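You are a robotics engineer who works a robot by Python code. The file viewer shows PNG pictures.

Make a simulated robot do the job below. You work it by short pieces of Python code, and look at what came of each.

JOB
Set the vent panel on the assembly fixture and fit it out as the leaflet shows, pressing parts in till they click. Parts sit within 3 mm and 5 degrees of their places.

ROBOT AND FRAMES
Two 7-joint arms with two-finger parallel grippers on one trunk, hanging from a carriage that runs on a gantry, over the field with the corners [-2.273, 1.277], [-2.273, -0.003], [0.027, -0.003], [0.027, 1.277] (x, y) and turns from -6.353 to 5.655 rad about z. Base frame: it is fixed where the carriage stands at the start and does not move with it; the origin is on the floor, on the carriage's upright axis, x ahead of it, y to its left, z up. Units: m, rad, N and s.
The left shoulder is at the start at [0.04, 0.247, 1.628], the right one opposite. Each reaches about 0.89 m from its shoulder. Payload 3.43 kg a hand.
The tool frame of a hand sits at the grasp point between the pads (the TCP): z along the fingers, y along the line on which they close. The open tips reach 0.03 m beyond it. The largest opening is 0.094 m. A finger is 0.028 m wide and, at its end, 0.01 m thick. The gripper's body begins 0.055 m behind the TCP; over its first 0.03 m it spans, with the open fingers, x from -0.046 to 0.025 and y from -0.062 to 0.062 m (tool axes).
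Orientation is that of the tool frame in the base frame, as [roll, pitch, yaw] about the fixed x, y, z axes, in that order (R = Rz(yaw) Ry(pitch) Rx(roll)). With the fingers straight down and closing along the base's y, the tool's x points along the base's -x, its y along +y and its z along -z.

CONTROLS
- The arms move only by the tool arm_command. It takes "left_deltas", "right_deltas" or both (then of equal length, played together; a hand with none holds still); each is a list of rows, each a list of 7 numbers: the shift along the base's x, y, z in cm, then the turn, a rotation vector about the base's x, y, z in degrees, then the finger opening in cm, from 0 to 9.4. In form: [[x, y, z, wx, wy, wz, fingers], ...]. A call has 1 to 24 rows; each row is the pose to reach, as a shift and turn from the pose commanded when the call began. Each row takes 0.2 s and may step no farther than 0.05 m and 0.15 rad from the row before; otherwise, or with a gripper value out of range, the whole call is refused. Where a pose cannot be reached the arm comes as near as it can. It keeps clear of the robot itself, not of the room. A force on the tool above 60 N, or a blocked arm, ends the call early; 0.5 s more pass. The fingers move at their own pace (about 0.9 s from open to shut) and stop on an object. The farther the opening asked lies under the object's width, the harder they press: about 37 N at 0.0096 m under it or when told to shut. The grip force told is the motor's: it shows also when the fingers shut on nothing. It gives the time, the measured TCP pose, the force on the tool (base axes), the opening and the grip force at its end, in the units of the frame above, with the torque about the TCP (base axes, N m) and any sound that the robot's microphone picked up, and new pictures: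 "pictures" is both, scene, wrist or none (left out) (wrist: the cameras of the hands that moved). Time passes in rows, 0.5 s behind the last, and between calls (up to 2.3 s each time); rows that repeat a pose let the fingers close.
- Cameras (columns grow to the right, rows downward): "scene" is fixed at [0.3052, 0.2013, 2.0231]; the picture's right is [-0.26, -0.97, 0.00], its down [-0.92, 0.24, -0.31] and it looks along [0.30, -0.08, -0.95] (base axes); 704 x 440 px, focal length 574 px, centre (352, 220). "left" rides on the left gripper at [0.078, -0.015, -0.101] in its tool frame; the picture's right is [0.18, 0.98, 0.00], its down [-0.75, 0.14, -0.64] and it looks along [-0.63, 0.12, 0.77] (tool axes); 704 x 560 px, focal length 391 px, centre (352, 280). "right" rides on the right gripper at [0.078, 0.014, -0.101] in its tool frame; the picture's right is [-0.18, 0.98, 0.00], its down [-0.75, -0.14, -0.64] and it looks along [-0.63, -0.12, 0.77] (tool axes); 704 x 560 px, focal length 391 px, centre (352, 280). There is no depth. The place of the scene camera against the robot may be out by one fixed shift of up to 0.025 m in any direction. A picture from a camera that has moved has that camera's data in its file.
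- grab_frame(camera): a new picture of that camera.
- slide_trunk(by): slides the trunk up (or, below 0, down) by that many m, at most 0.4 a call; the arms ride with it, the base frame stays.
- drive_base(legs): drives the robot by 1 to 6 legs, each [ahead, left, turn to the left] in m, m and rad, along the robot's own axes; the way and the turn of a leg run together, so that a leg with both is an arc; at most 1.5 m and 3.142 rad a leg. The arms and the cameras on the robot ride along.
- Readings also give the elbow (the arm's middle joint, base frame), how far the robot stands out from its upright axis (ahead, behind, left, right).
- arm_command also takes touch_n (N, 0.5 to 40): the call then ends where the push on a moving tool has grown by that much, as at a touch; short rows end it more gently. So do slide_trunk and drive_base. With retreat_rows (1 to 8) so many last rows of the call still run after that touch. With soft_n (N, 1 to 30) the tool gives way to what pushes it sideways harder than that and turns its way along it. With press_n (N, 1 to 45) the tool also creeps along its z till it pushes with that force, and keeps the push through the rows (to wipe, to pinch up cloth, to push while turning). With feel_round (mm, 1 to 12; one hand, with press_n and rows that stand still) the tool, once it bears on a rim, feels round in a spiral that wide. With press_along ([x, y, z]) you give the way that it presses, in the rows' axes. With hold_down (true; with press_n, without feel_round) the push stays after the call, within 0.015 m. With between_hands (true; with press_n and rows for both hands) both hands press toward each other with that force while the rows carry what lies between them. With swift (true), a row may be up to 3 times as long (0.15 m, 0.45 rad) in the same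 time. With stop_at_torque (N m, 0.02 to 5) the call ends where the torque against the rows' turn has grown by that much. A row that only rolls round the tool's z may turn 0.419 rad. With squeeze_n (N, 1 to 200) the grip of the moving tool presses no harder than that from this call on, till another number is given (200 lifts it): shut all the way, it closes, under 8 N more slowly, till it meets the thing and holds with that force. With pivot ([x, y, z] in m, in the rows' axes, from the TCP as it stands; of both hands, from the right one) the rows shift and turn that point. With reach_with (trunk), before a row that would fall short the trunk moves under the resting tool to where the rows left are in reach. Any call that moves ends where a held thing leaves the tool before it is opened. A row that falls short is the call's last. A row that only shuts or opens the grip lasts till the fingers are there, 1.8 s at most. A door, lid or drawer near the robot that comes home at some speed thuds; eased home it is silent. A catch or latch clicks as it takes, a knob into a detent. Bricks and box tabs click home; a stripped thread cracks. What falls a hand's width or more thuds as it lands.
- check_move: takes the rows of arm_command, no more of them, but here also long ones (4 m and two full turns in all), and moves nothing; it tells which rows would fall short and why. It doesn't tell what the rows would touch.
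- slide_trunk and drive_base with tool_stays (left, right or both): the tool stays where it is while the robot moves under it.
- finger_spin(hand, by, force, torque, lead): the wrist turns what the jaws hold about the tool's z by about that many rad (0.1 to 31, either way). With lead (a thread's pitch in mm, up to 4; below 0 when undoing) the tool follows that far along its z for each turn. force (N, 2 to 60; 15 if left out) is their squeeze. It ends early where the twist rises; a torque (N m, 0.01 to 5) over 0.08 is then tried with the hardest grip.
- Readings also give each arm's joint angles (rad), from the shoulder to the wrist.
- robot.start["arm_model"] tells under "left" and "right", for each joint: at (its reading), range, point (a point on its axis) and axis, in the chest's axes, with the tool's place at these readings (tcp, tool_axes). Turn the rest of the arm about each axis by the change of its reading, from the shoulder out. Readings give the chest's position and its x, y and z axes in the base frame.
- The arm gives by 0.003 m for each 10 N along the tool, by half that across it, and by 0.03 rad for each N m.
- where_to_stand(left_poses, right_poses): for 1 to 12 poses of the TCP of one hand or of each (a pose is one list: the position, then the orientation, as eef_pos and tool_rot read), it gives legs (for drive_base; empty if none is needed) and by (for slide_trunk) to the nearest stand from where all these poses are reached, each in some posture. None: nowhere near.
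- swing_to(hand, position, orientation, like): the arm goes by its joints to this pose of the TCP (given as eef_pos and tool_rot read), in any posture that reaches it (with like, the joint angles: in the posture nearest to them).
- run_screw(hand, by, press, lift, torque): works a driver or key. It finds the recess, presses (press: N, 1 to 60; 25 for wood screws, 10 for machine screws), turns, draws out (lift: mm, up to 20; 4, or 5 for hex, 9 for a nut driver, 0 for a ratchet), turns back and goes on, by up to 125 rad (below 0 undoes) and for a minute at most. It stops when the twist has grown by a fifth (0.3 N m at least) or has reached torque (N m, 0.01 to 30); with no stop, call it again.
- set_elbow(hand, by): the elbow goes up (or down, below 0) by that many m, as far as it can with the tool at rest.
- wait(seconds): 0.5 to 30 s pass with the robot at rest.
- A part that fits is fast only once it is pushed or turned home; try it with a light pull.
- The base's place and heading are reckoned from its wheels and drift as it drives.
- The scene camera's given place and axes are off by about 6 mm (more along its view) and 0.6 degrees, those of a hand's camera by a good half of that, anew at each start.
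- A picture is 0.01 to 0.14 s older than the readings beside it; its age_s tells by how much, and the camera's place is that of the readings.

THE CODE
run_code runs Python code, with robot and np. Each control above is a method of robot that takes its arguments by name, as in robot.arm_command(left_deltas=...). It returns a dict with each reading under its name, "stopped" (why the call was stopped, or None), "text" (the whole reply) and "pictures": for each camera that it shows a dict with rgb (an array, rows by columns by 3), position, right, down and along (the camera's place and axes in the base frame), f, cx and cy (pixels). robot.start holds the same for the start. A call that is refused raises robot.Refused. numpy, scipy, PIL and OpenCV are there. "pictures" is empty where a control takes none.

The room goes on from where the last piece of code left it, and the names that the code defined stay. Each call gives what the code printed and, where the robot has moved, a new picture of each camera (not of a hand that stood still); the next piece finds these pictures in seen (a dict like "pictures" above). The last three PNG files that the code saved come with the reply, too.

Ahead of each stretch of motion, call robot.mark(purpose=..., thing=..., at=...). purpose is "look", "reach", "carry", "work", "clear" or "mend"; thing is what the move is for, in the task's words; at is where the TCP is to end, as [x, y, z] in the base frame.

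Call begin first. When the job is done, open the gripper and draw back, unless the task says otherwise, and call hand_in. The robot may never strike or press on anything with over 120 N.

Request:
begin()

```text
The code runs in /workdir/runs/start0.
time_s: 0.0
left_eef_pos: [0.4961, 0.158, 1.1678]
left_tool_rot: [3.141, 0.001, 3.141]
left_force: [-0.6, 0.3, -0.3]
left_wrist_torque: [-0.02, -0.02, 0.01]
left_grip_width: 0.0941
left_gripper_force: 0.0
left_joint angles: [0.222, -0.035, -0.201, 1.578, 0.044, -1.803, 0.162]
left_elbow: [0.143, 0.2265, 1.3061]
right_eef_pos: [0.3245, -0.5282, 1.0866]
right_tool_rot: [3.141, -0.001, 3.14]
right_force: [-0.5, 0.1, -0.7]
right_wrist_torque: [-0.01, 0.02, 0.02]
right_grip_width: 0.094
right_gripper_force: 0.0
right_joint angles: [0.012, 0.021, 0.75, 1.595, 0.141, -1.62, -0.892]
right_elbow: [0.0672, -0.2746, 1.2883]
trunk travel left (down, up): [-0.781, 0.0]
robot x, y, heading: [0.0007, 0.0022, 0.004]
stands out: [0.542, 0.094, 0.306, 0.591]
chest position: [0.0001, 0.0004, 1.6282]
chest axes: [[1.0, 0.0, 0.0], [0.0, 1.0, 0.0], [0.0, 0.0, 1.0]]
at 0 s; pictures: scene, right, left
```

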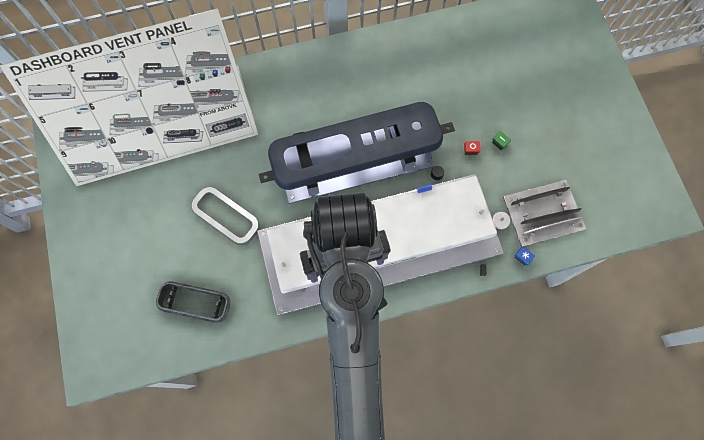

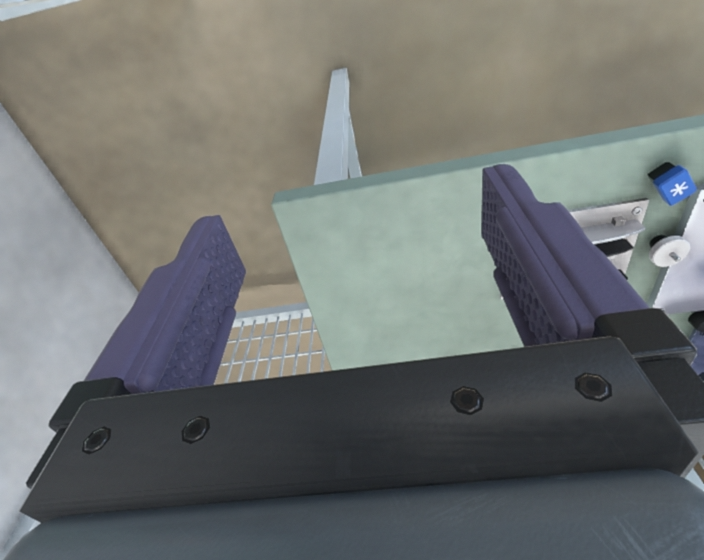

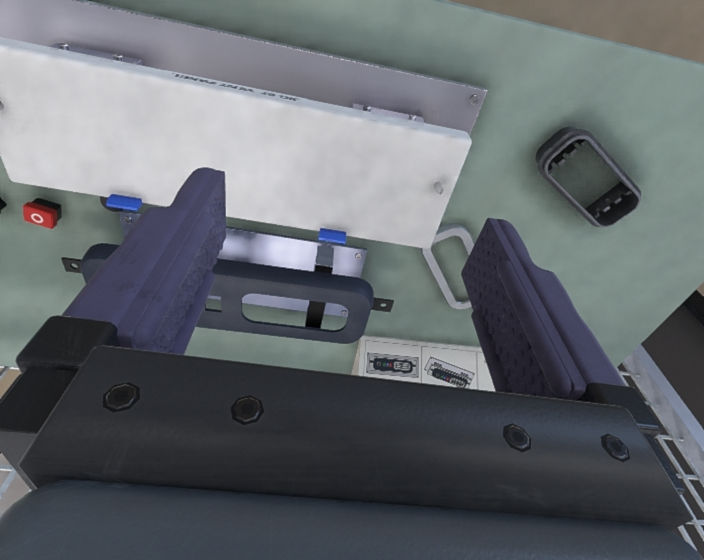

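```python
from PIL import Image
import cv2, json
print(robot.start.keys())
P=robot.start['pictures']
for k,v in P.items():
    print(k,{a:b for a,b in v.items() if a!='rgb'})
print(robot.start['arm_model'])
def crop(img,box,s,name):
    im=Image.fromarray(np.asarray(img).astype(np.uint8)).crop(box)
    im=im.resize((int(im.width*s),int(im.height*s)),Image.LANCZOS); im.save(name)
crop(P['scene']['rgb'],(0,0,270,200),5,'a.png')
crop(P['scene']['rgb'],(400,90,620,300),5,'b.png')
crop(P['scene']['rgb'],(140,90,460,340),4,'c.png')
```

```text
dict_keys(['stopped', 'text', 'time_s', 'left_eef_pos', 'left_tool_rot', 'left_force', 'left_wrist_torque', 'left_grip_width', 'left_gripper_force', 'left_joint angles', 'left_elbow', 'right_eef_pos', 'right_tool_rot', 'right_force', 'right_wrist_torque', 'right_grip_width', 'right_gripper_force', 'right_joint angles', 'right_elbow', 'trunk travel left (down, up)', 'robot x, y, heading', 'stands out', 'chest position', 'chest axes', 'pictures', 'arm_model'])
scene {'position': array([0.3052, 0.2013, 2.0231]), 'right': array([-0.2567, -0.9665,  0.    ]), 'down': array([-0.9188,  0.244 , -0.3101]), 'along': array([ 0.2997, -0.0796, -0.9507]), 'f': 573.8, 'cx': 352.0, 'cy': 220.0, 'age_s': 0.138}
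right {'position': array([ 0.2454, -0.5136,  1.1874]), 'right': array([1.838e-01, 9.830e-01, 1.000e-04]), 'down': array([ 0.7544, -0.1411,  0.6411]), 'along': array([ 0.6302, -0.1178, -0.7675]), 'f': 390.9, 'cx': 352.0, 'cy': 280.0, 'age_s': 0.125}
left {'position': array([0.4189, 0.1449, 1.2673]), 'right': array([-1.836e-01,  9.830e-01, -9.000e-04]), 'down': array([0.7541, 0.1415, 0.6414]), 'along': array([ 0.6306,  0.1171, -0.7672]), 'f': 390.9, 'cx': 352.0, 'cy': 280.0, 'age_s': 0.112}
{'left': {'at': [0.22201, -0.0356, -0.20159, 1.57743, 0.04381, -1.80223, 0.16179], 'range': [[-1.15192, 2.96706], [-0.40143, 2.56563], [-2.56563, 2.56563], [0.03491, 2.51327], [-1.46608, 1.46608], [-2.00713, 2.00713], [-3.00197, 3.00197]], 'point': [[0.04, 0.1732, 0.0], [0.04, 0.2462, 0.0], [0.0624, 0.2426, -0.0991], [0.1444, 0.2279, -0.3233], [0.4211, 0.1702, -0.2889], [0.4962, 0.1579, -0.271], [0.4962, 0.1579, -0.326]], 'axis': [[0.0, -1.0, 0.0], [0.9755, 0.0, 0.2201], [-0.22, 0.0356, 0.9749], [-0.2029, -0.9791, -0.0101], [-0.2263, 0.0369, 0.9733], [-0.161, -0.9869, 0.0], [0.0, 0.0, 1.0]], 'slides': [False, False, False, False, False, False, False], 'tcp': [0.4962, 0.1579, -0.461], 'tool_axes': [[-1.0, 0.0, 0.0], [0.0, 1.0, 0.0], [0.0, 0.0, -1.0]]}, 'right': {'at': [0.01257, 0.02094, 0.74979, 1.59523, 0.14155, -1.61914, -0.89134], 'range': [[-1.15192, 2.96706], [-0.40143, 2.56563], [-2.56563, 2.56563], [0.03491, 2.51327], [-1.46608, 1.46608], [-2.00713, 2.00713], [-3.00197, 3.00197]], 'point': [[0.04, -0.1732, 0.0], [0.04, -0.2462, 0.0], [0.0413, -0.2483, -0.1016], [0.0671, -0.2746, -0.3379], [0.275, -0.4684, -0.3556], [0.324, -0.5292, -0.3518], [0.324, -0.5292, -0.4068]], 'axis': [[0.0, -1.0, 0.0], [-0.9999, 0.0, -0.0125], [0.0125, -0.021, -0.9997], [-0.6817, -0.7316, 0.0068], [0.0305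, -0.0377, -0.9988], [-0.778, -0.6283, 0.0], [0.0001, -0.0001, -1.0]], 'slides': [False, False, False, False, False, False, False], 'tcp': [0.3241, -0.5292, -0.5418], 'tool_axes': [[-1.0, 0.0, -0.0001], [0.0, 1.0, -0.0001], [0.0001, -0.0001, -1.0]]}}
at 0 s; pictures: a.png, b.png, c.png
```

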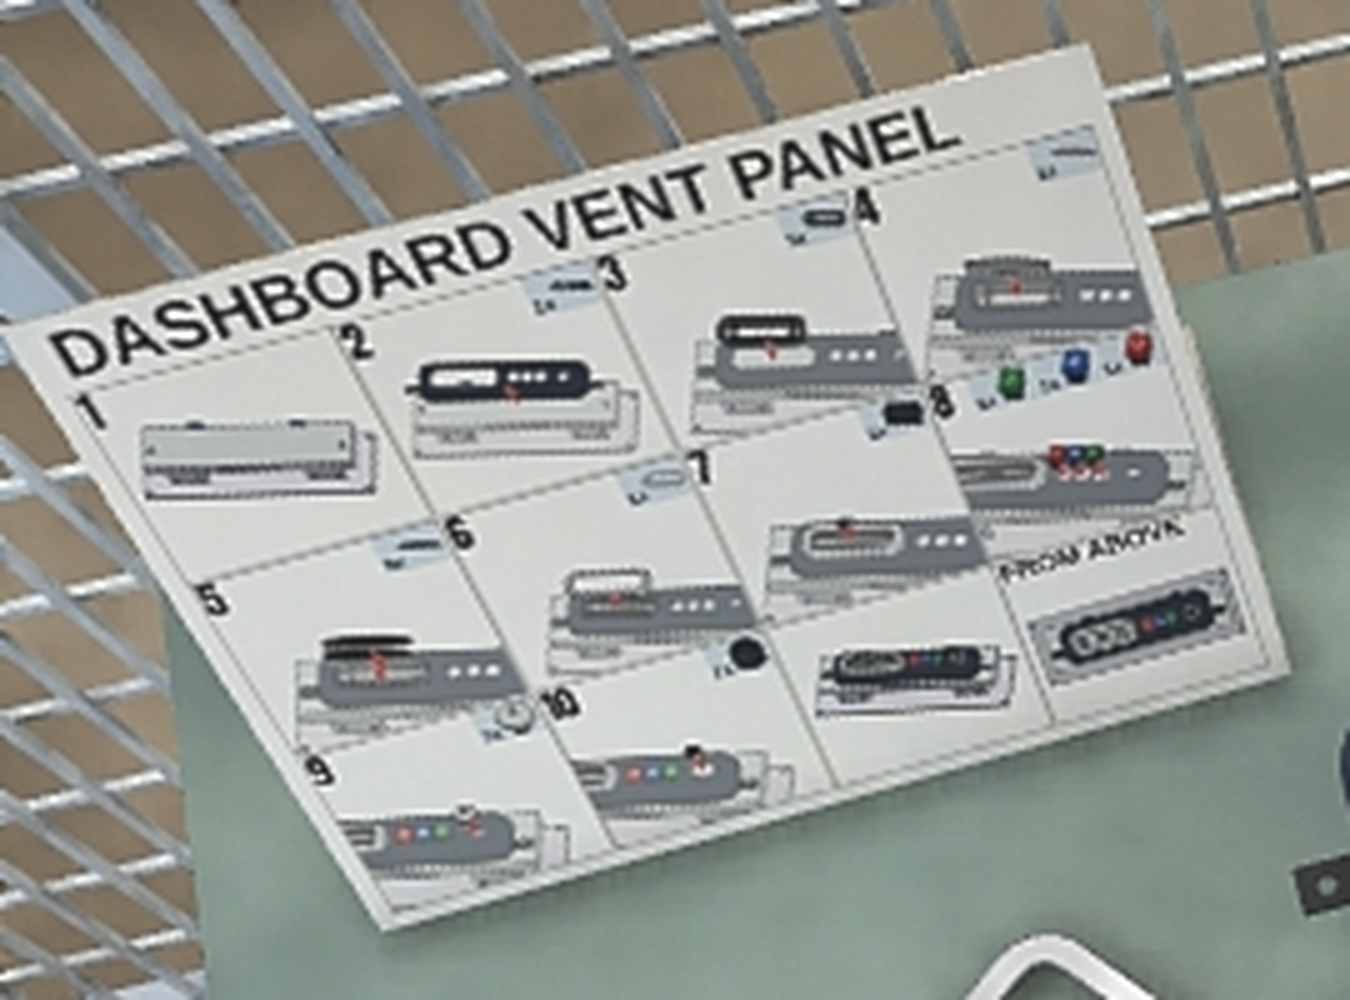

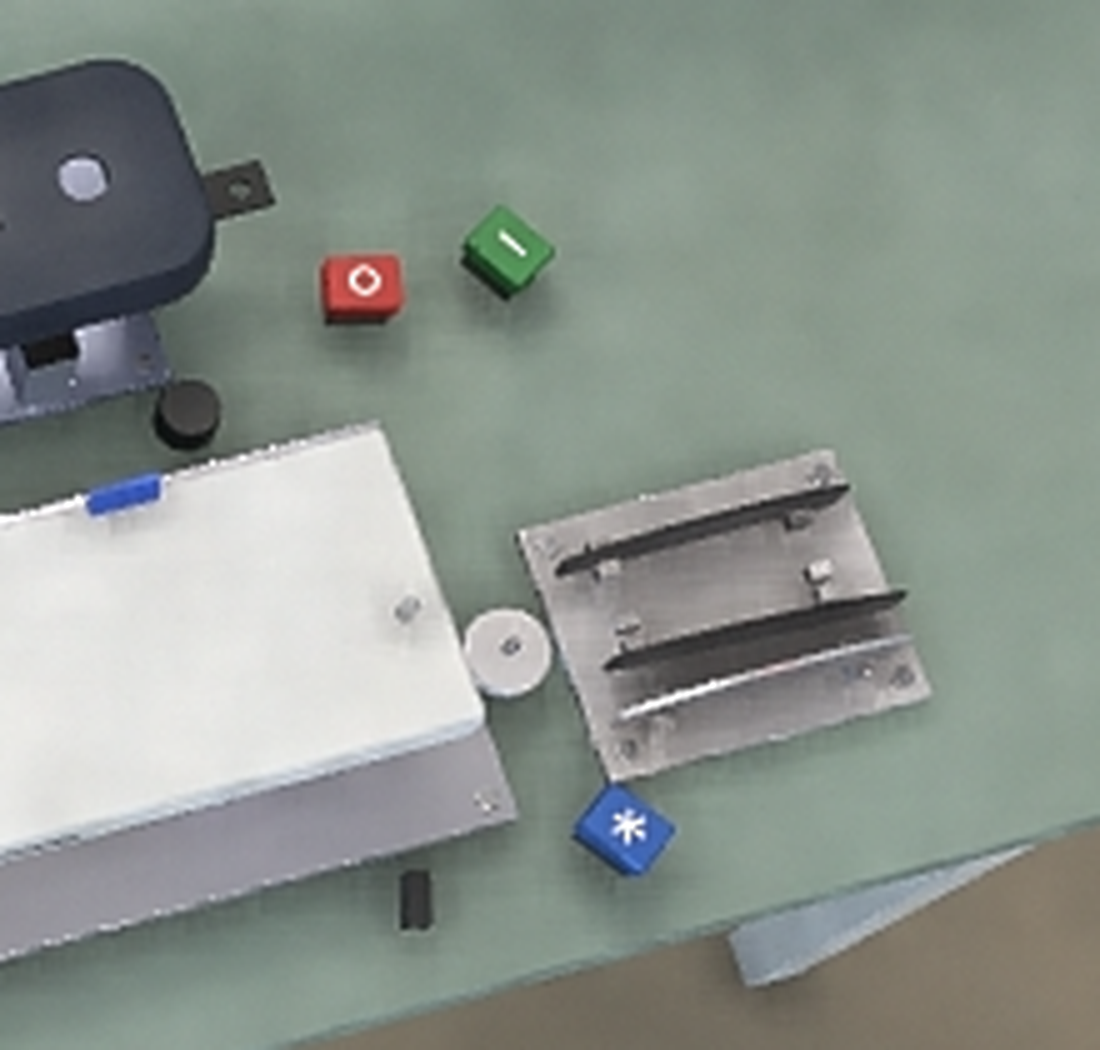

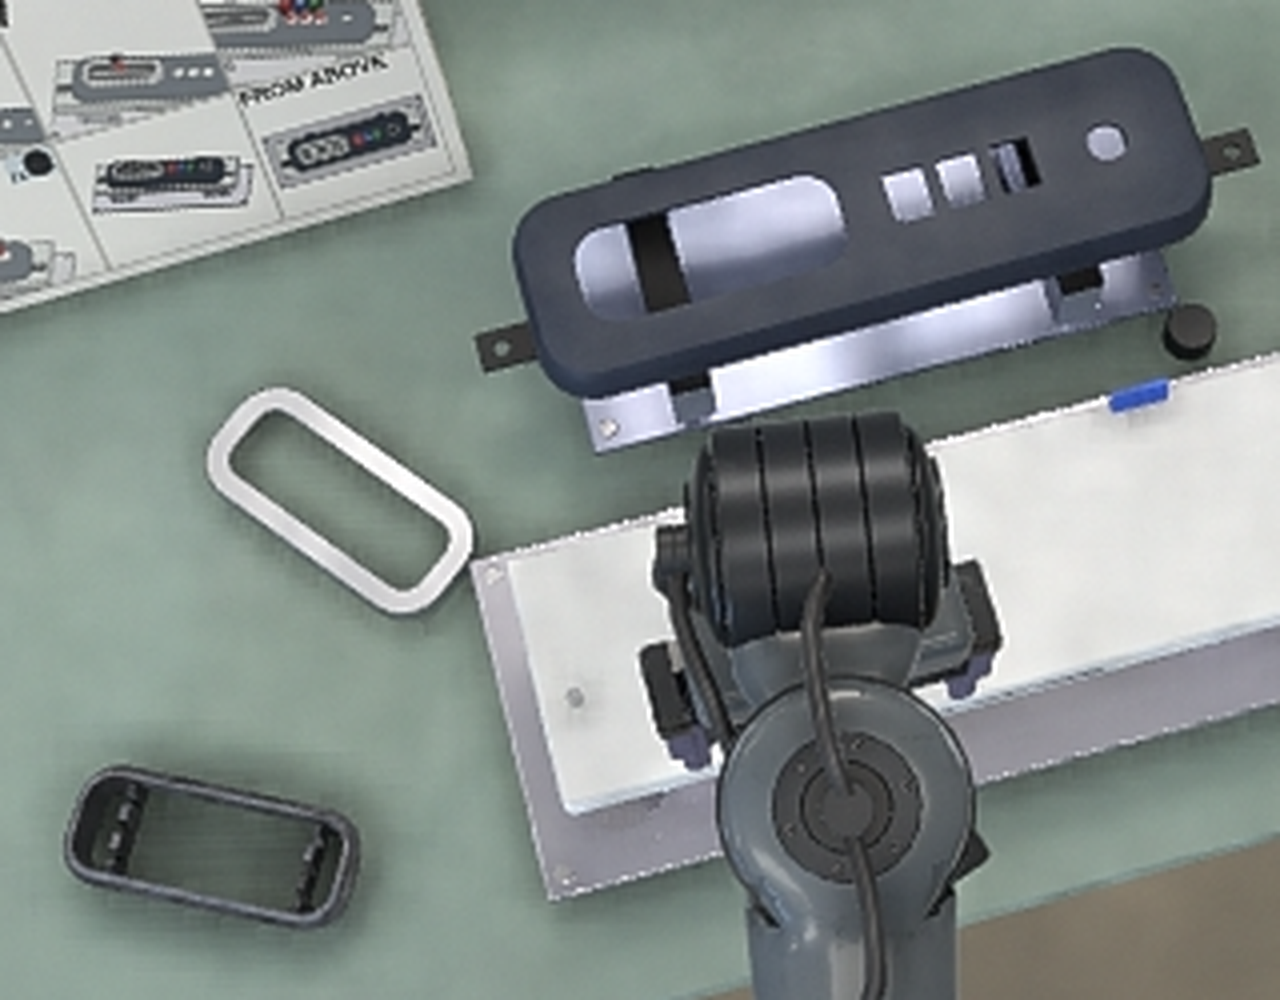

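```python
import time
def avg(cam,n=8):
    ims=[]
    for i in range(n):
        r=robot.grab_frame(camera=cam)
        p=r['pictures'][cam]; ims.append(p['rgb'].astype(float))
    q=dict(p); q['rgb']=np.mean(ims,0); return q
t=time.time()
S0=avg('scene',12); L0=avg('left',8); R0=avg('right',8)
print(time.time()-t)
r=robot.grab_frame(camera='scene'); print(r['text'])
crop(S0['rgb'],(0,0,270,200),5.5,'a.png')
crop(L0['rgb'],(0,0,704,400),2.2,'b.png')
crop(R0['rgb'],(540,130,704,360),5,'c.png')
```

```text
11.950921058654785
taken
at 0 s; pictures: a.png, b.png, c.png
```

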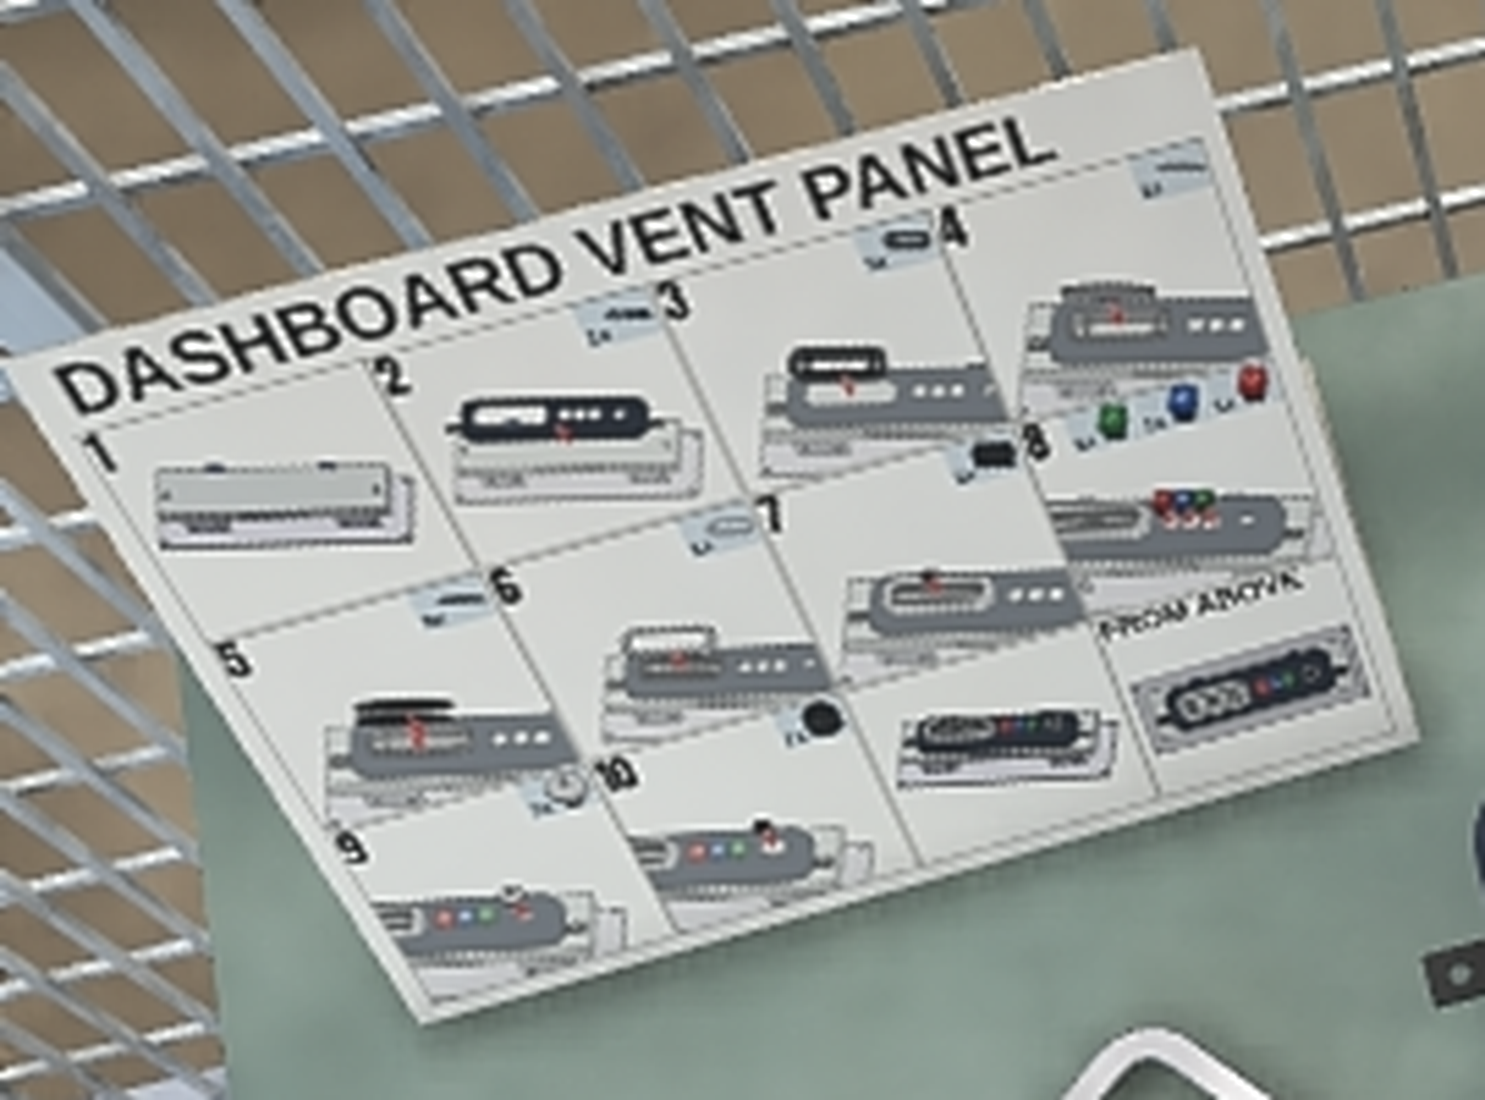

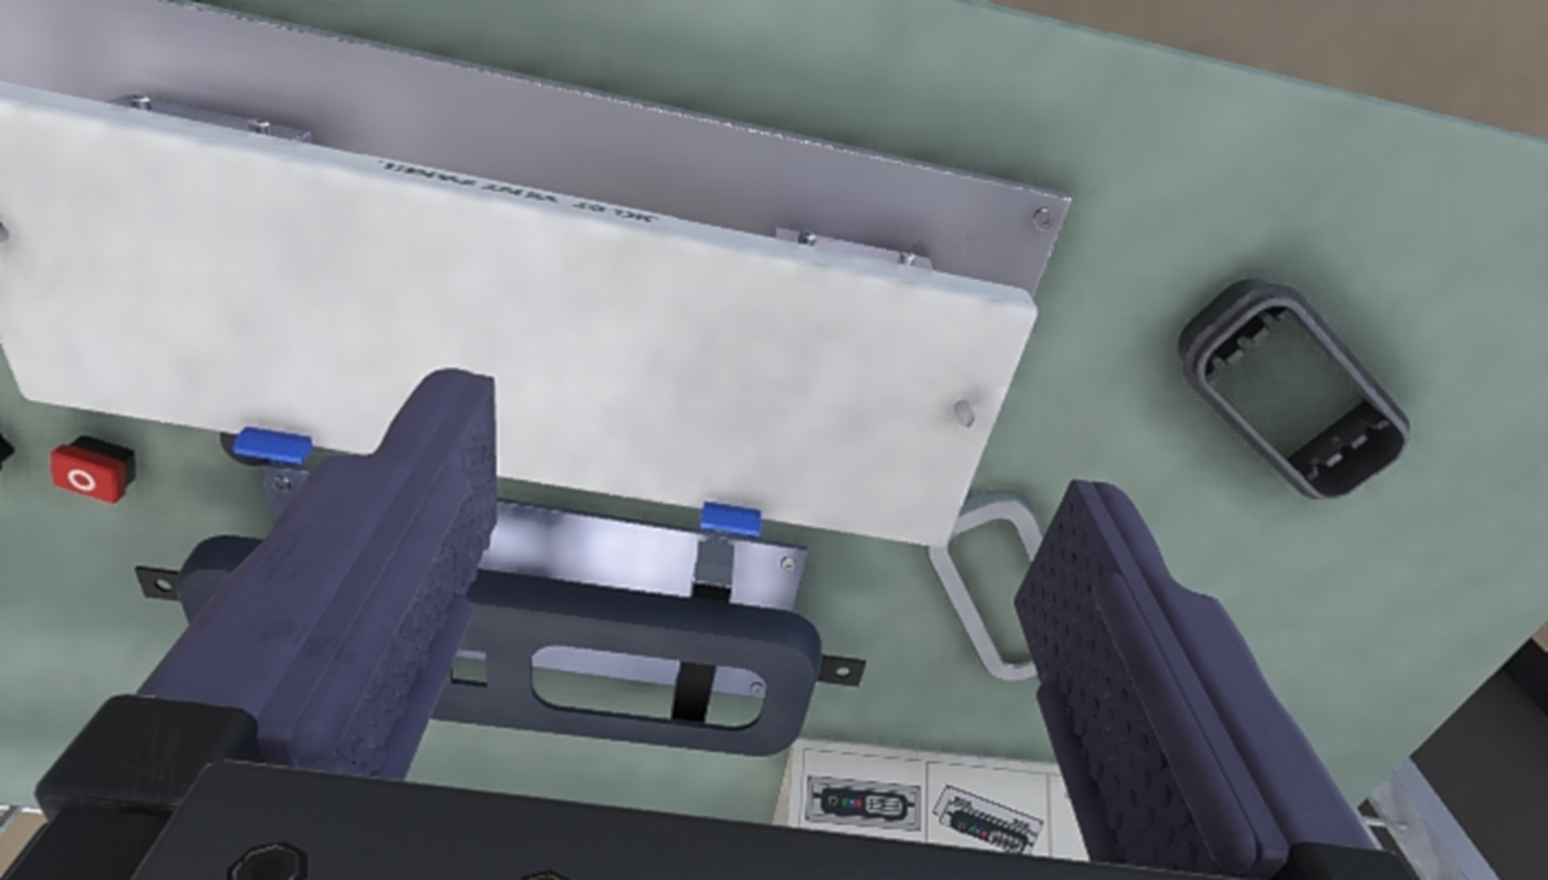

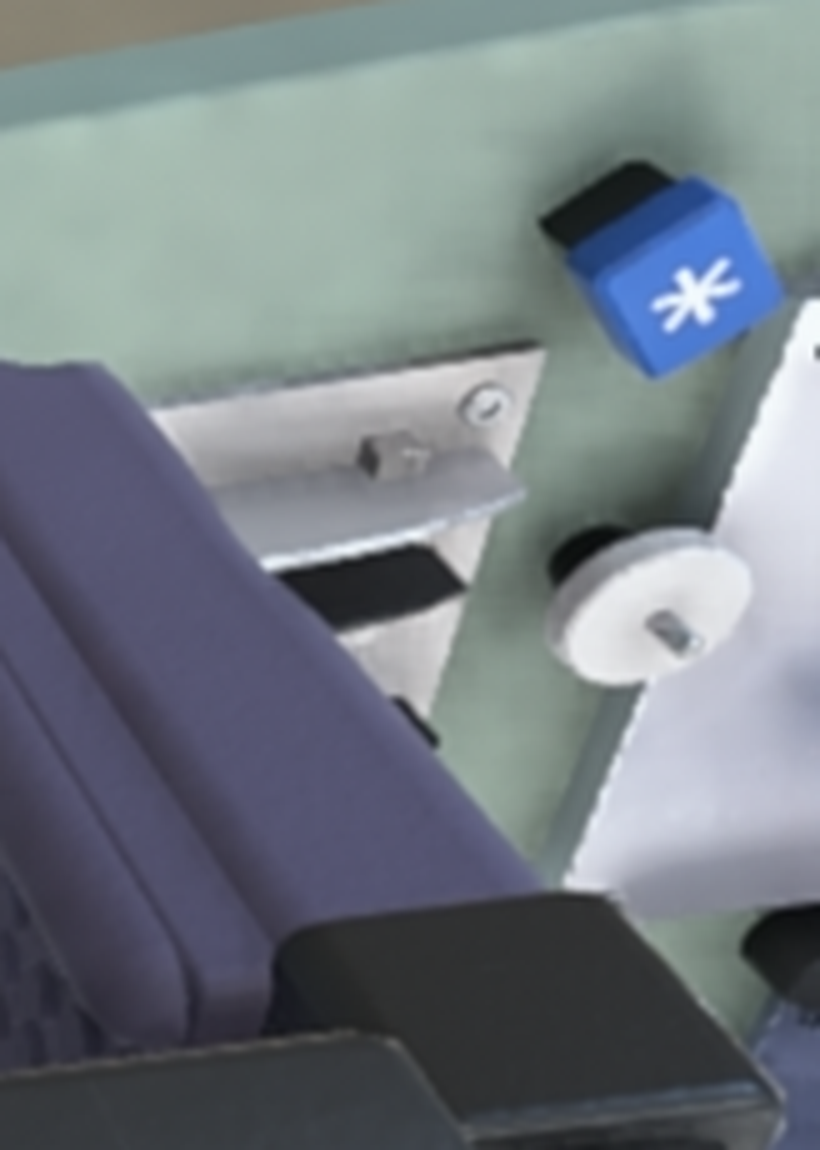

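```python
from scipy.spatial.transform import Rotation as Rot
from scipy.optimize import least_squares
np.set_printoptions(precision=4,suppress=True,linewidth=160)
# continuous pixel coords (pixel i covers i..i+1)
def ray(p,uv):
    d=p['along']+p['right']*(uv[0]-p['cx'])/p['f']+p['down']*(uv[1]-p['cy'])/p['f']
    return np.array(p['position']),d/np.linalg.norm(d)
def proj(p,X):
    d=np.asarray(X,float)-p['position']; z=d@p['along']
    return np.stack([p['cx']+p['f']*(d@p['right'])/z,p['cy']+p['f']*(d@p['down'])/z],-1)
def tri(obs):
    A=np.zeros((3,3));b=np.zeros(3)
    for p,uv in obs:
        o,d=ray(p,uv);M=np.eye(3)-np.outer(d,d);A+=M;b+=M@o
    X=np.linalg.solve(A,b)
    return X,[float(np.round(np.linalg.norm(np.cross(X-ray(p,uv)[0],ray(p,uv)[1]))*1000,1)) for p,uv in obs]
def onz(p,uv,z):
    o,d=ray(p,uv);return o+d*(z-o[2])/d[2]
for n,l,s in [('basecorner',(486.4,90.5),(277,315)),('lpin',(437.7,187.3),(283.5,264.3)),('ltab',(382.7,305),(265.5,177)),('rtab',(74,265),(448,127.75)),('redO',(36.8,218.2),(472.8,146)),
  ('plate NL',(471,142),(281.5,291.5)),('plate FL',(431,249),(267,230)),('plate FR',(10,181),(475.5,175.5)),('blueR',(123.5,205),(425,188)),('standscrew',(358,256),(292.3,197)),('leafcorner',(360,337),(257.5,135))]:
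    print(n,*tri([(L0,l),(S0,s)]))
for n,l,s in [('blue*',(540+696/5,130+294/5),(400+629/5,90+826/5)),('rackcorner',(540+545/5,130+350/5),(400+612/5,90+782/5)),('tablecorner',(272,204),(703,230)),('shaft',(540+692/5,130+641/5),(400+513/5,90+644/5))]:
    print(n,*tri([(R0,l),(S0,s)]))
```

```text
basecorner [0.5129 0.3061 0.8185] [9.9, 9.9]
lpin [0.6053 0.2706 0.8679] [8.5, 8.5]
ltab [0.8323 0.2671 0.818 ] [4.2, 4.2]
rtab [ 0.8381 -0.1795  0.8218] [9.3, 9.3]
redO [ 0.7874 -0.2293  0.7947] [10.9, 10.9]
plate NL [0.5459 0.2836 0.8859] [8.6, 8.6]
plate FL [0.689  0.2896 0.8637] [8.6, 8.6]
plate FR [ 0.6892 -0.1871  0.8657] [11.6, 11.6]
blueR [ 0.6978 -0.0738  0.8569] [7.1, 7.1]
standscrew [0.7982 0.2208 0.7443] [4.7, 4.7]
leafcorner [0.9708 0.2624 0.7629] [0.7, 0.7]
blue* [ 0.4953 -0.2305  0.8332] [14.0, 14.0]
rackcorner [ 0.5201 -0.2387  0.8088] [14.2, 14.2]
tablecorner [ 0.4625 -0.658   0.7739] [12.1, 12.1]
shaft [ 0.5842 -0.2066  0.8384] [14.4, 14.4]
at 0 s; pictures: none, as the robot has not moved
```

```python
def grid(img,box,s,name,step=10,pts=None,gain=1.0,gamma=1.0):
    a=np.clip(np.asarray(img,float)*gain,0,255); a=255*(a/255)**gamma
    im=Image.fromarray(a.astype(np.uint8)).crop(box)
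    im=np.array(im.resize((int(im.width*s),int(im.height*s)),Image.BICUBIC))
    for x in range(-(-box[0]//step)*step,box[2],step):
        X=int((x-box[0])*s); cv2.line(im,(X,0),(X,8),(255,255,0),1); cv2.putText(im,str(x),(X+2,20),0,0.4,(255,255,0),1)
        for y in range(-(-box[1]//step)*step,box[3],step):
            cv2.circle(im,(X,int((y-box[1])*s)),1,(255,255,0),-1)
    for y in range(-(-box[1]//step)*step,box[3],step):
        Y=int((y-box[1])*s); cv2.line(im,(0,Y),(8,Y),(255,255,0),1); cv2.putText(im,str(y),(10,Y+4),0,0.4,(255,255,0),1)
    if pts is not None:
        for q in np.reshape(pts,(-1,2)):
            cv2.drawMarker(im,(int(round((q[0]-box[0])*s)),int(round((q[1]-box[1])*s))),(255,0,255),cv2.MARKER_CROSS,9,1)
    Image.fromarray(im).save(name)
grid(S0['rgb'],(145,150,325,330),7,'a.png')
grid(S0['rgb'],(410,105,600,285),7,'b.png')
grid(L0['rgb'],(300,70,660,360),4,'c.png',step=20)
```

```text
at 0 s; pictures: a.png, b.png, c.png
```

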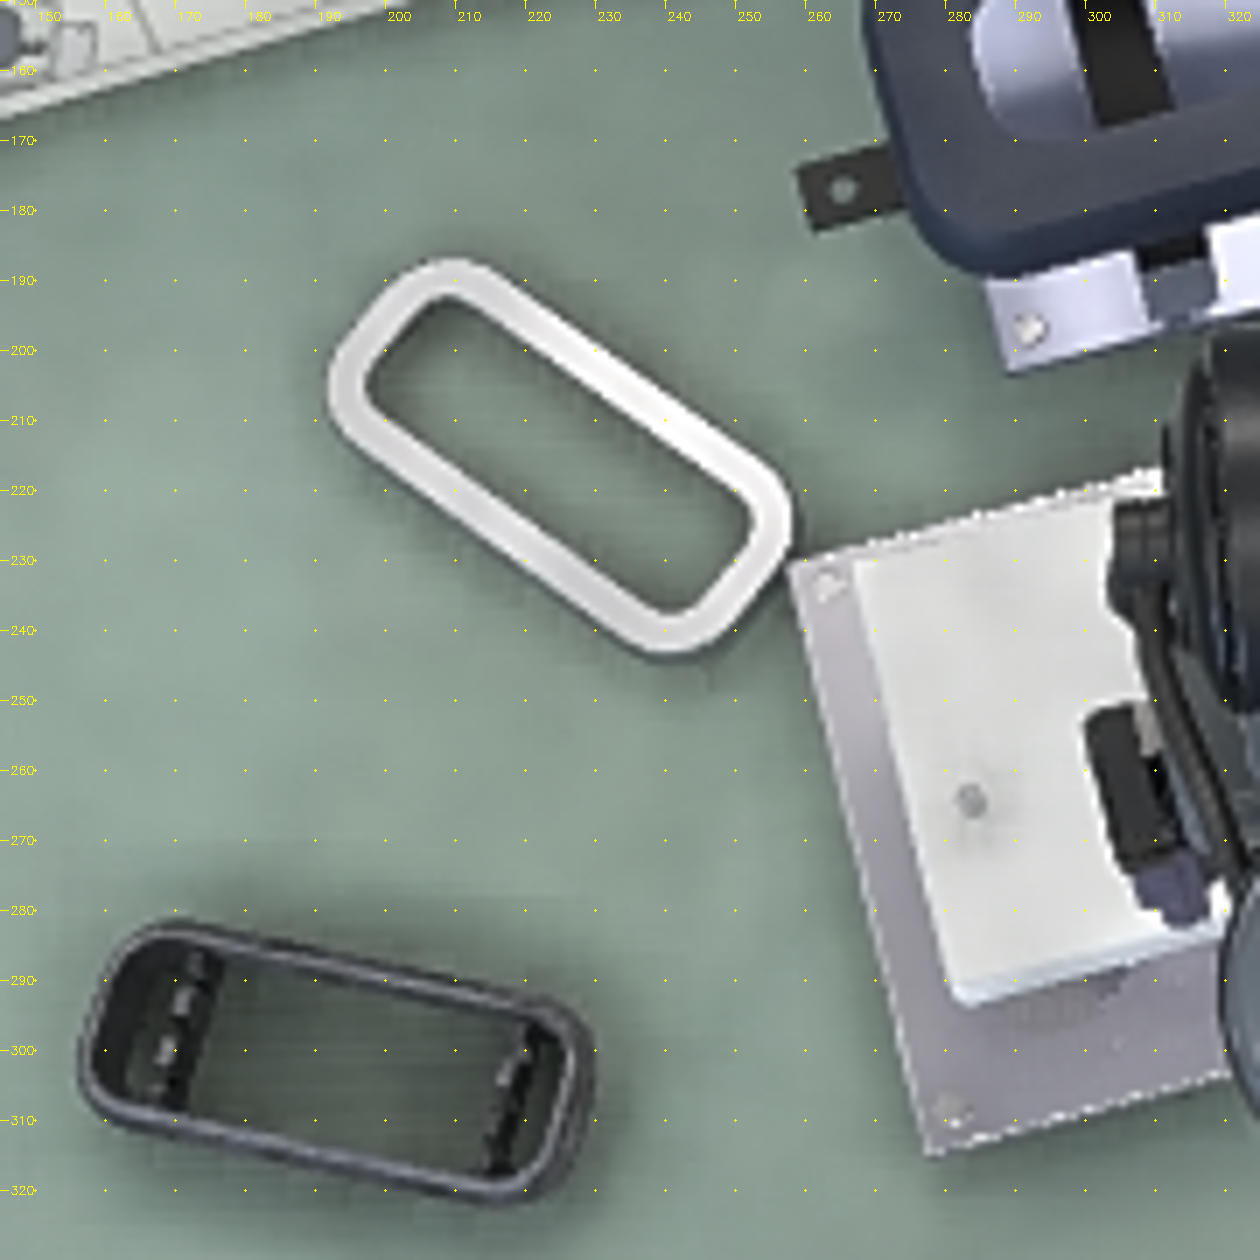

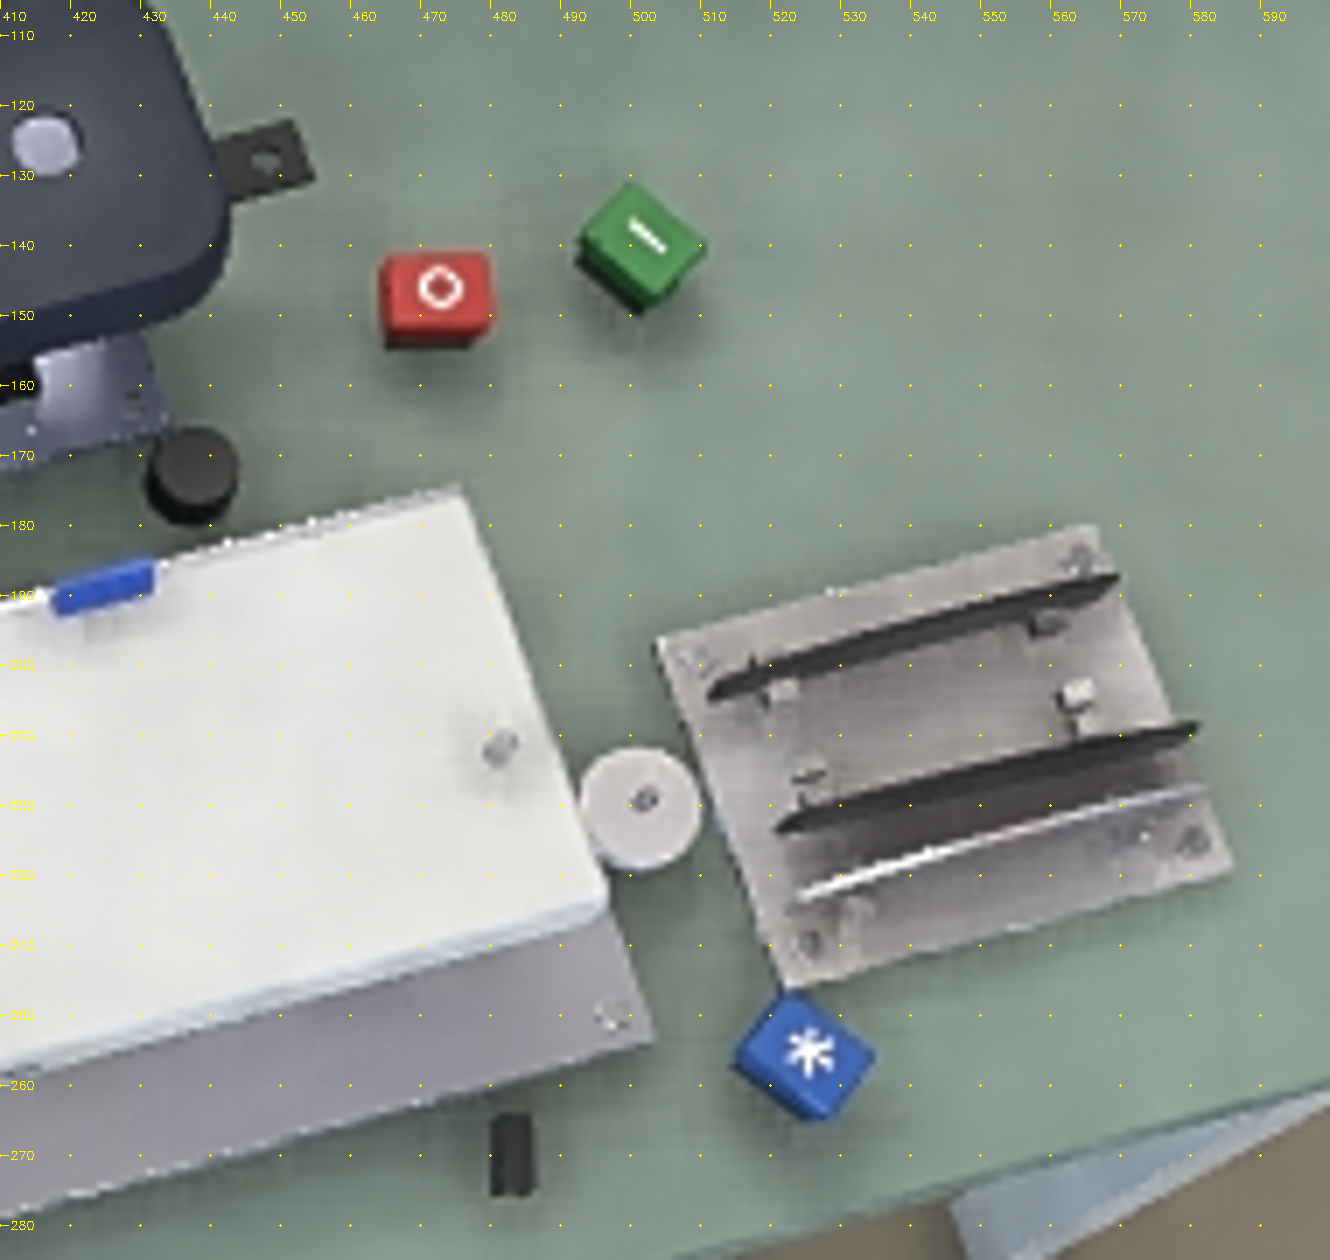

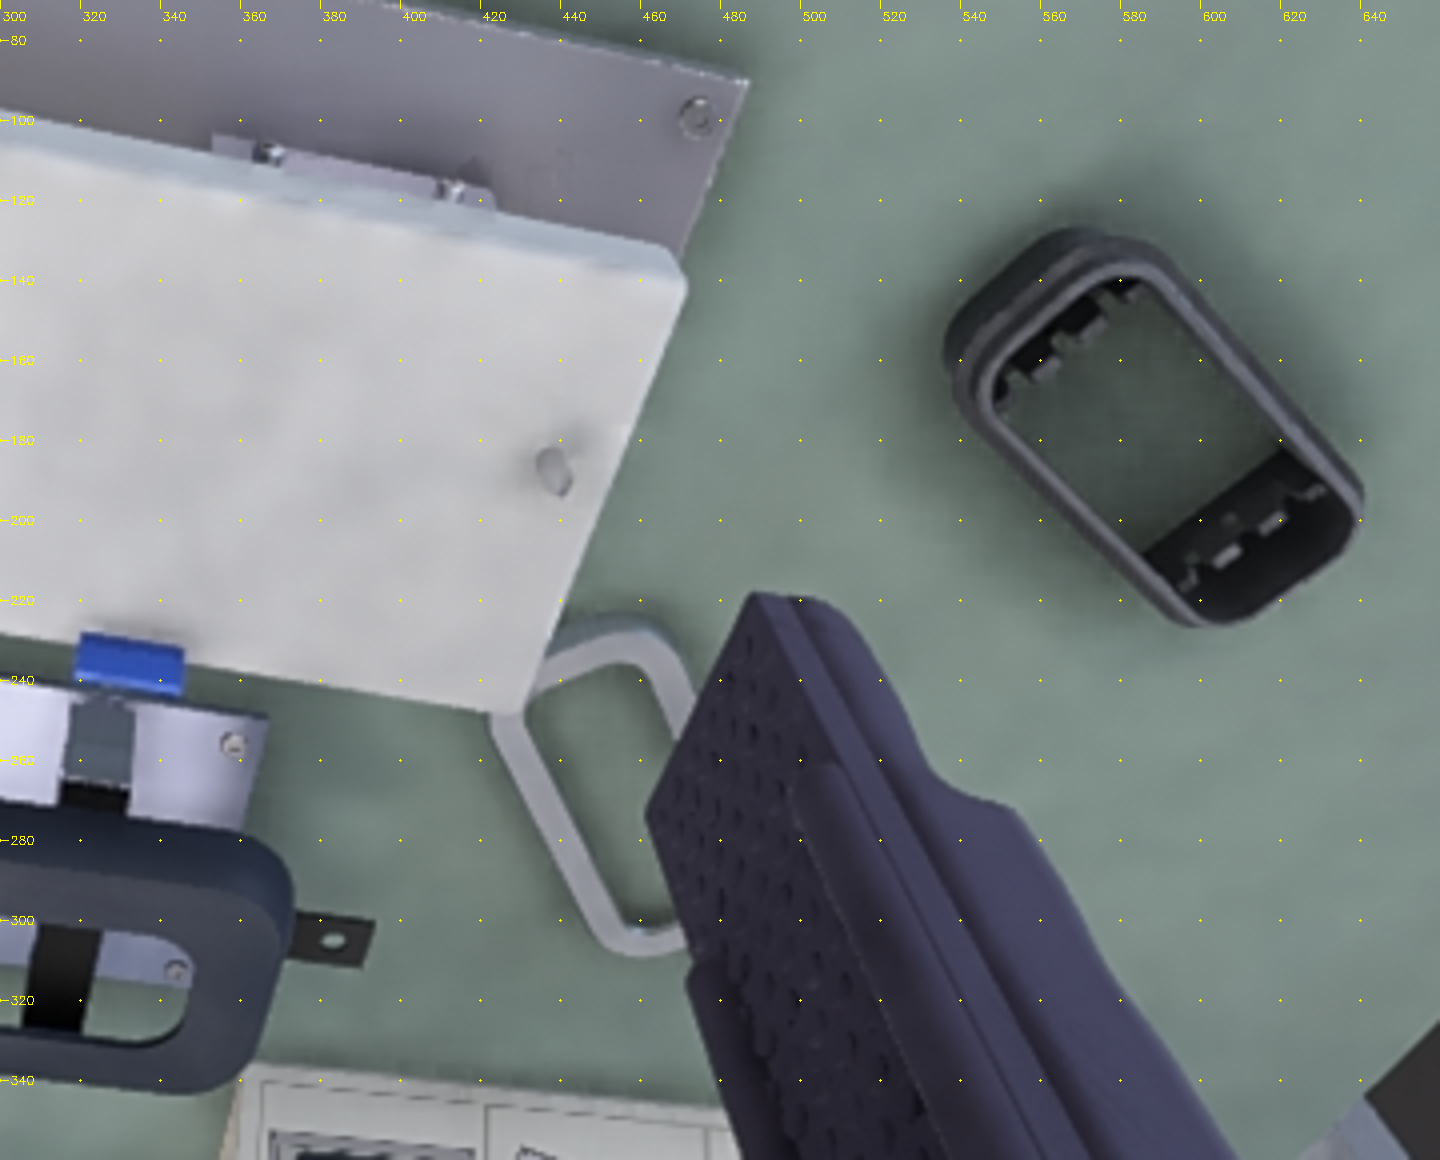

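```python
def adj(p,x):
    q=dict(p);R=Rot.from_rotvec(x[3:6]).as_matrix()
    q['position']=p['position']+x[:3]
    for k in('right','down','along'):q[k]=R@p[k]
    return q
M={'basecorner':dict(L=(487,90.5),S=(277.5,315)),'basescrew':dict(L=(474,99.3),S=(280.5,309)),'lpin':dict(L=(438,186),S=(283.7,264.5)),'ltab':dict(L=(383,305),S=(265.4,177.1)),'rtab':dict(L=(74,265),S=(448,127.75)),'redO':dict(L=(36.8,218.2),S=(472.8,146)),
 'plateNL':dict(L=(472,140.5),S=(281.5,291.5)),'plateFL':dict(L=(430,249.3),S=(266.8,230.5)),'plateFR':dict(L=(10,181.5),S=(476,175.7)),'standscrew':dict(L=(358.3,256),S=(292.1,196.8)),'standcorner':dict(L=(367,249),S=(289,203.3)),'leafcorner':dict(L=(360.5,335.5),S=(257.7,134.7)),
 'blue':dict(R=(679.2,188.8),S=(525.7,255.3)),'rackcorner':dict(R=(649,200),S=(522.4,246.4)),'rackscrew':dict(R=(637.3,211),S=(525.7,239.5)),'shaft':dict(R=(678.4,258.2),S=(502.6,218.9)),'tablecorner':dict(R=(272,204),S=(703,230)),'baseNR':dict(R=(701,189.5),S=(503.3,253.5))}
def res(x):
    C=dict(S=adj(S0,x[:6]),L=adj(L0,x[6:12]),R=adj(R0,x[12:18]))
    r=[]
    for n,o in M.items():
        X,_=tri([(C[k],uv) for k,uv in o.items()])
        for k,uv in o.items(): r+=list((proj(C[k],X)-uv)/0.5)
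    r+=list(x/np.array([.016]*3+[.006]*3+([.002]*3+[.004]*3)*2))
    return np.array(r)
s=least_squares(res,np.zeros(18));x=s.x;print(x.reshape(3,6),s.cost)
C=dict(S=adj(S0,x[:6]),L=adj(L0,x[6:12]),R=adj(R0,x[12:18]))
for n,o in M.items(): print(n,*tri([(C[k],uv) for k,uv in o.items()]))
```

```text
[[-0.0129  0.0064 -0.0035 -0.      0.0072 -0.0092]
 [-0.0007  0.0002 -0.0001 -0.0008  0.0002  0.0062]
 [ 0.0009 -0.0003  0.0002  0.0017 -0.0026 -0.0047]] 9.889907933880684
basecorner [0.5026 0.3097 0.8099] [0.1, 0.1]
basescrew [0.5145 0.3011 0.8047] [0.2, 0.2]
lpin [0.5839 0.2677 0.8916] [0.0, 0.0]
ltab [0.7942 0.263  0.8549] [0.1, 0.1]
rtab [ 0.8016 -0.1588  0.8551] [0.2, 0.2]
redO [ 0.7556 -0.2078  0.8262] [0.2, 0.2]
plateNL [0.5321 0.2845 0.8911] [0.3, 0.3]
plateFL [0.6623 0.2847 0.8923] [0.1, 0.1]
plateFR [ 0.6635 -0.169   0.8916] [0.0, 0.0]
standscrew [0.7554 0.2186 0.7986] [0.4, 0.4]
standcorner [0.7436 0.2292 0.7944] [0.6, 0.6]
leafcorner [0.9298 0.2592 0.7944] [0.6, 0.6]
blue [ 0.4822 -0.23    0.8355] [0.6, 0.6]
rackcorner [ 0.5063 -0.2387  0.8121] [0.3, 0.3]
rackscrew [ 0.5175 -0.2495  0.8148] [0.9, 0.9]
shaft [ 0.5694 -0.2077  0.842 ] [0.3, 0.3]
tablecorner [ 0.4364 -0.6381  0.8078] [0.3, 0.3]
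baseNR [ 0.5013 -0.1917  0.8158] [0.1, 0.1]
at 0 s; pictures: none, as the robot has not moved
```

```python
def ortho(p,z,xr,yr,res=0.0005,name=None,step=0.02,gain=1,gamma=1,lines=None):
    # top view: up = +x, left = +y
    xs=np.arange(xr[1],xr[0],-res)-res/2; ys=np.arange(yr[1],yr[0],-res)-res/2
    X,Y=np.meshgrid(xs,ys,indexing='ij')
    uv=proj(p,np.stack([X,Y,np.full_like(X,z)],-1)).astype(np.float32)-0.5
    a=np.clip(np.asarray(p['rgb'],np.float32)*gain,0,255); a=255*(a/255)**gamma
    im=np.clip(cv2.remap(a,uv[...,0],uv[...,1],cv2.INTER_CUBIC),0,255).astype(np.uint8).copy()
    if name:
        for x in np.arange(np.ceil(xr[0]/step)*step,xr[1],step):
            r=int(round((xr[1]-x)/res)); cv2.putText(im,'%.3f'%x,(2,r+4),0,0.4,(255,255,0),1)
            for y in np.arange(np.ceil(yr[0]/step)*step,yr[1],step):
                cv2.circle(im,(int(round((yr[1]-y)/res)),r),1,(255,255,0),-1)
        for y in np.arange(np.ceil(yr[0]/step)*step,yr[1],step):
            cv2.putText(im,'%.3f'%y,(int((yr[1]-y)/res)-18,12),0,0.4,(255,255,0),1)
        for l in (lines or []):
            l=np.asarray(l);q=np.stack([(yr[1]-l[:,1])/res,(xr[1]-l[:,0])/res],-1)
            cv2.polylines(im,[np.round(q*16).astype(np.int32)],False,(255,0,255),1,cv2.LINE_AA,4)
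        Image.fromarray(im).save(name)
    return im
SC=C['S']
ortho(SC,0.875,(0.70,0.92),(-0.2,0.3),0.00035,'a.png')
ortho(SC,0.83,(0.44,0.80),(-0.40,-0.06),0.0003,'b.png')
ortho(SC,0.825,(0.48,0.84),(0.26,0.60),0.0003,'c.png')
print('post',onz(SC,(663,340),0))
for uv in [(257.7,134.7),(77,186)]: print(onz(SC,uv,0.80))
for z in (0.9,0.95,1.0,1.05): print(z,onz(SC,(217.5,8.5),z),onz(SC,(1,65),z))
print('wall in right cam',onz(R0,(0,103),0),onz(R0,(138,290),0))
```

```text
post [ 0.2049 -0.8906  0.    ]
[0.9267 0.2595 0.8   ]
[0.9099 0.683  0.8   ]
0.9 [1.2145 0.275  0.9   ] [1.1946 0.7716 0.9   ]
0.95 [1.1733 0.272  0.95  ] [1.1543 0.7464 0.95  ]
1.0 [1.1321 0.269  1.    ] [1.114  0.7212 1.    ]
1.05 [1.0909 0.266  1.05  ] [1.0737 0.696  1.05  ]
wall in right cam [ 0.3836 -1.5677  0.    ] [ 1.113  -1.5562  0.    ]
at 0 s; pictures: a.png, b.png, c.png
```

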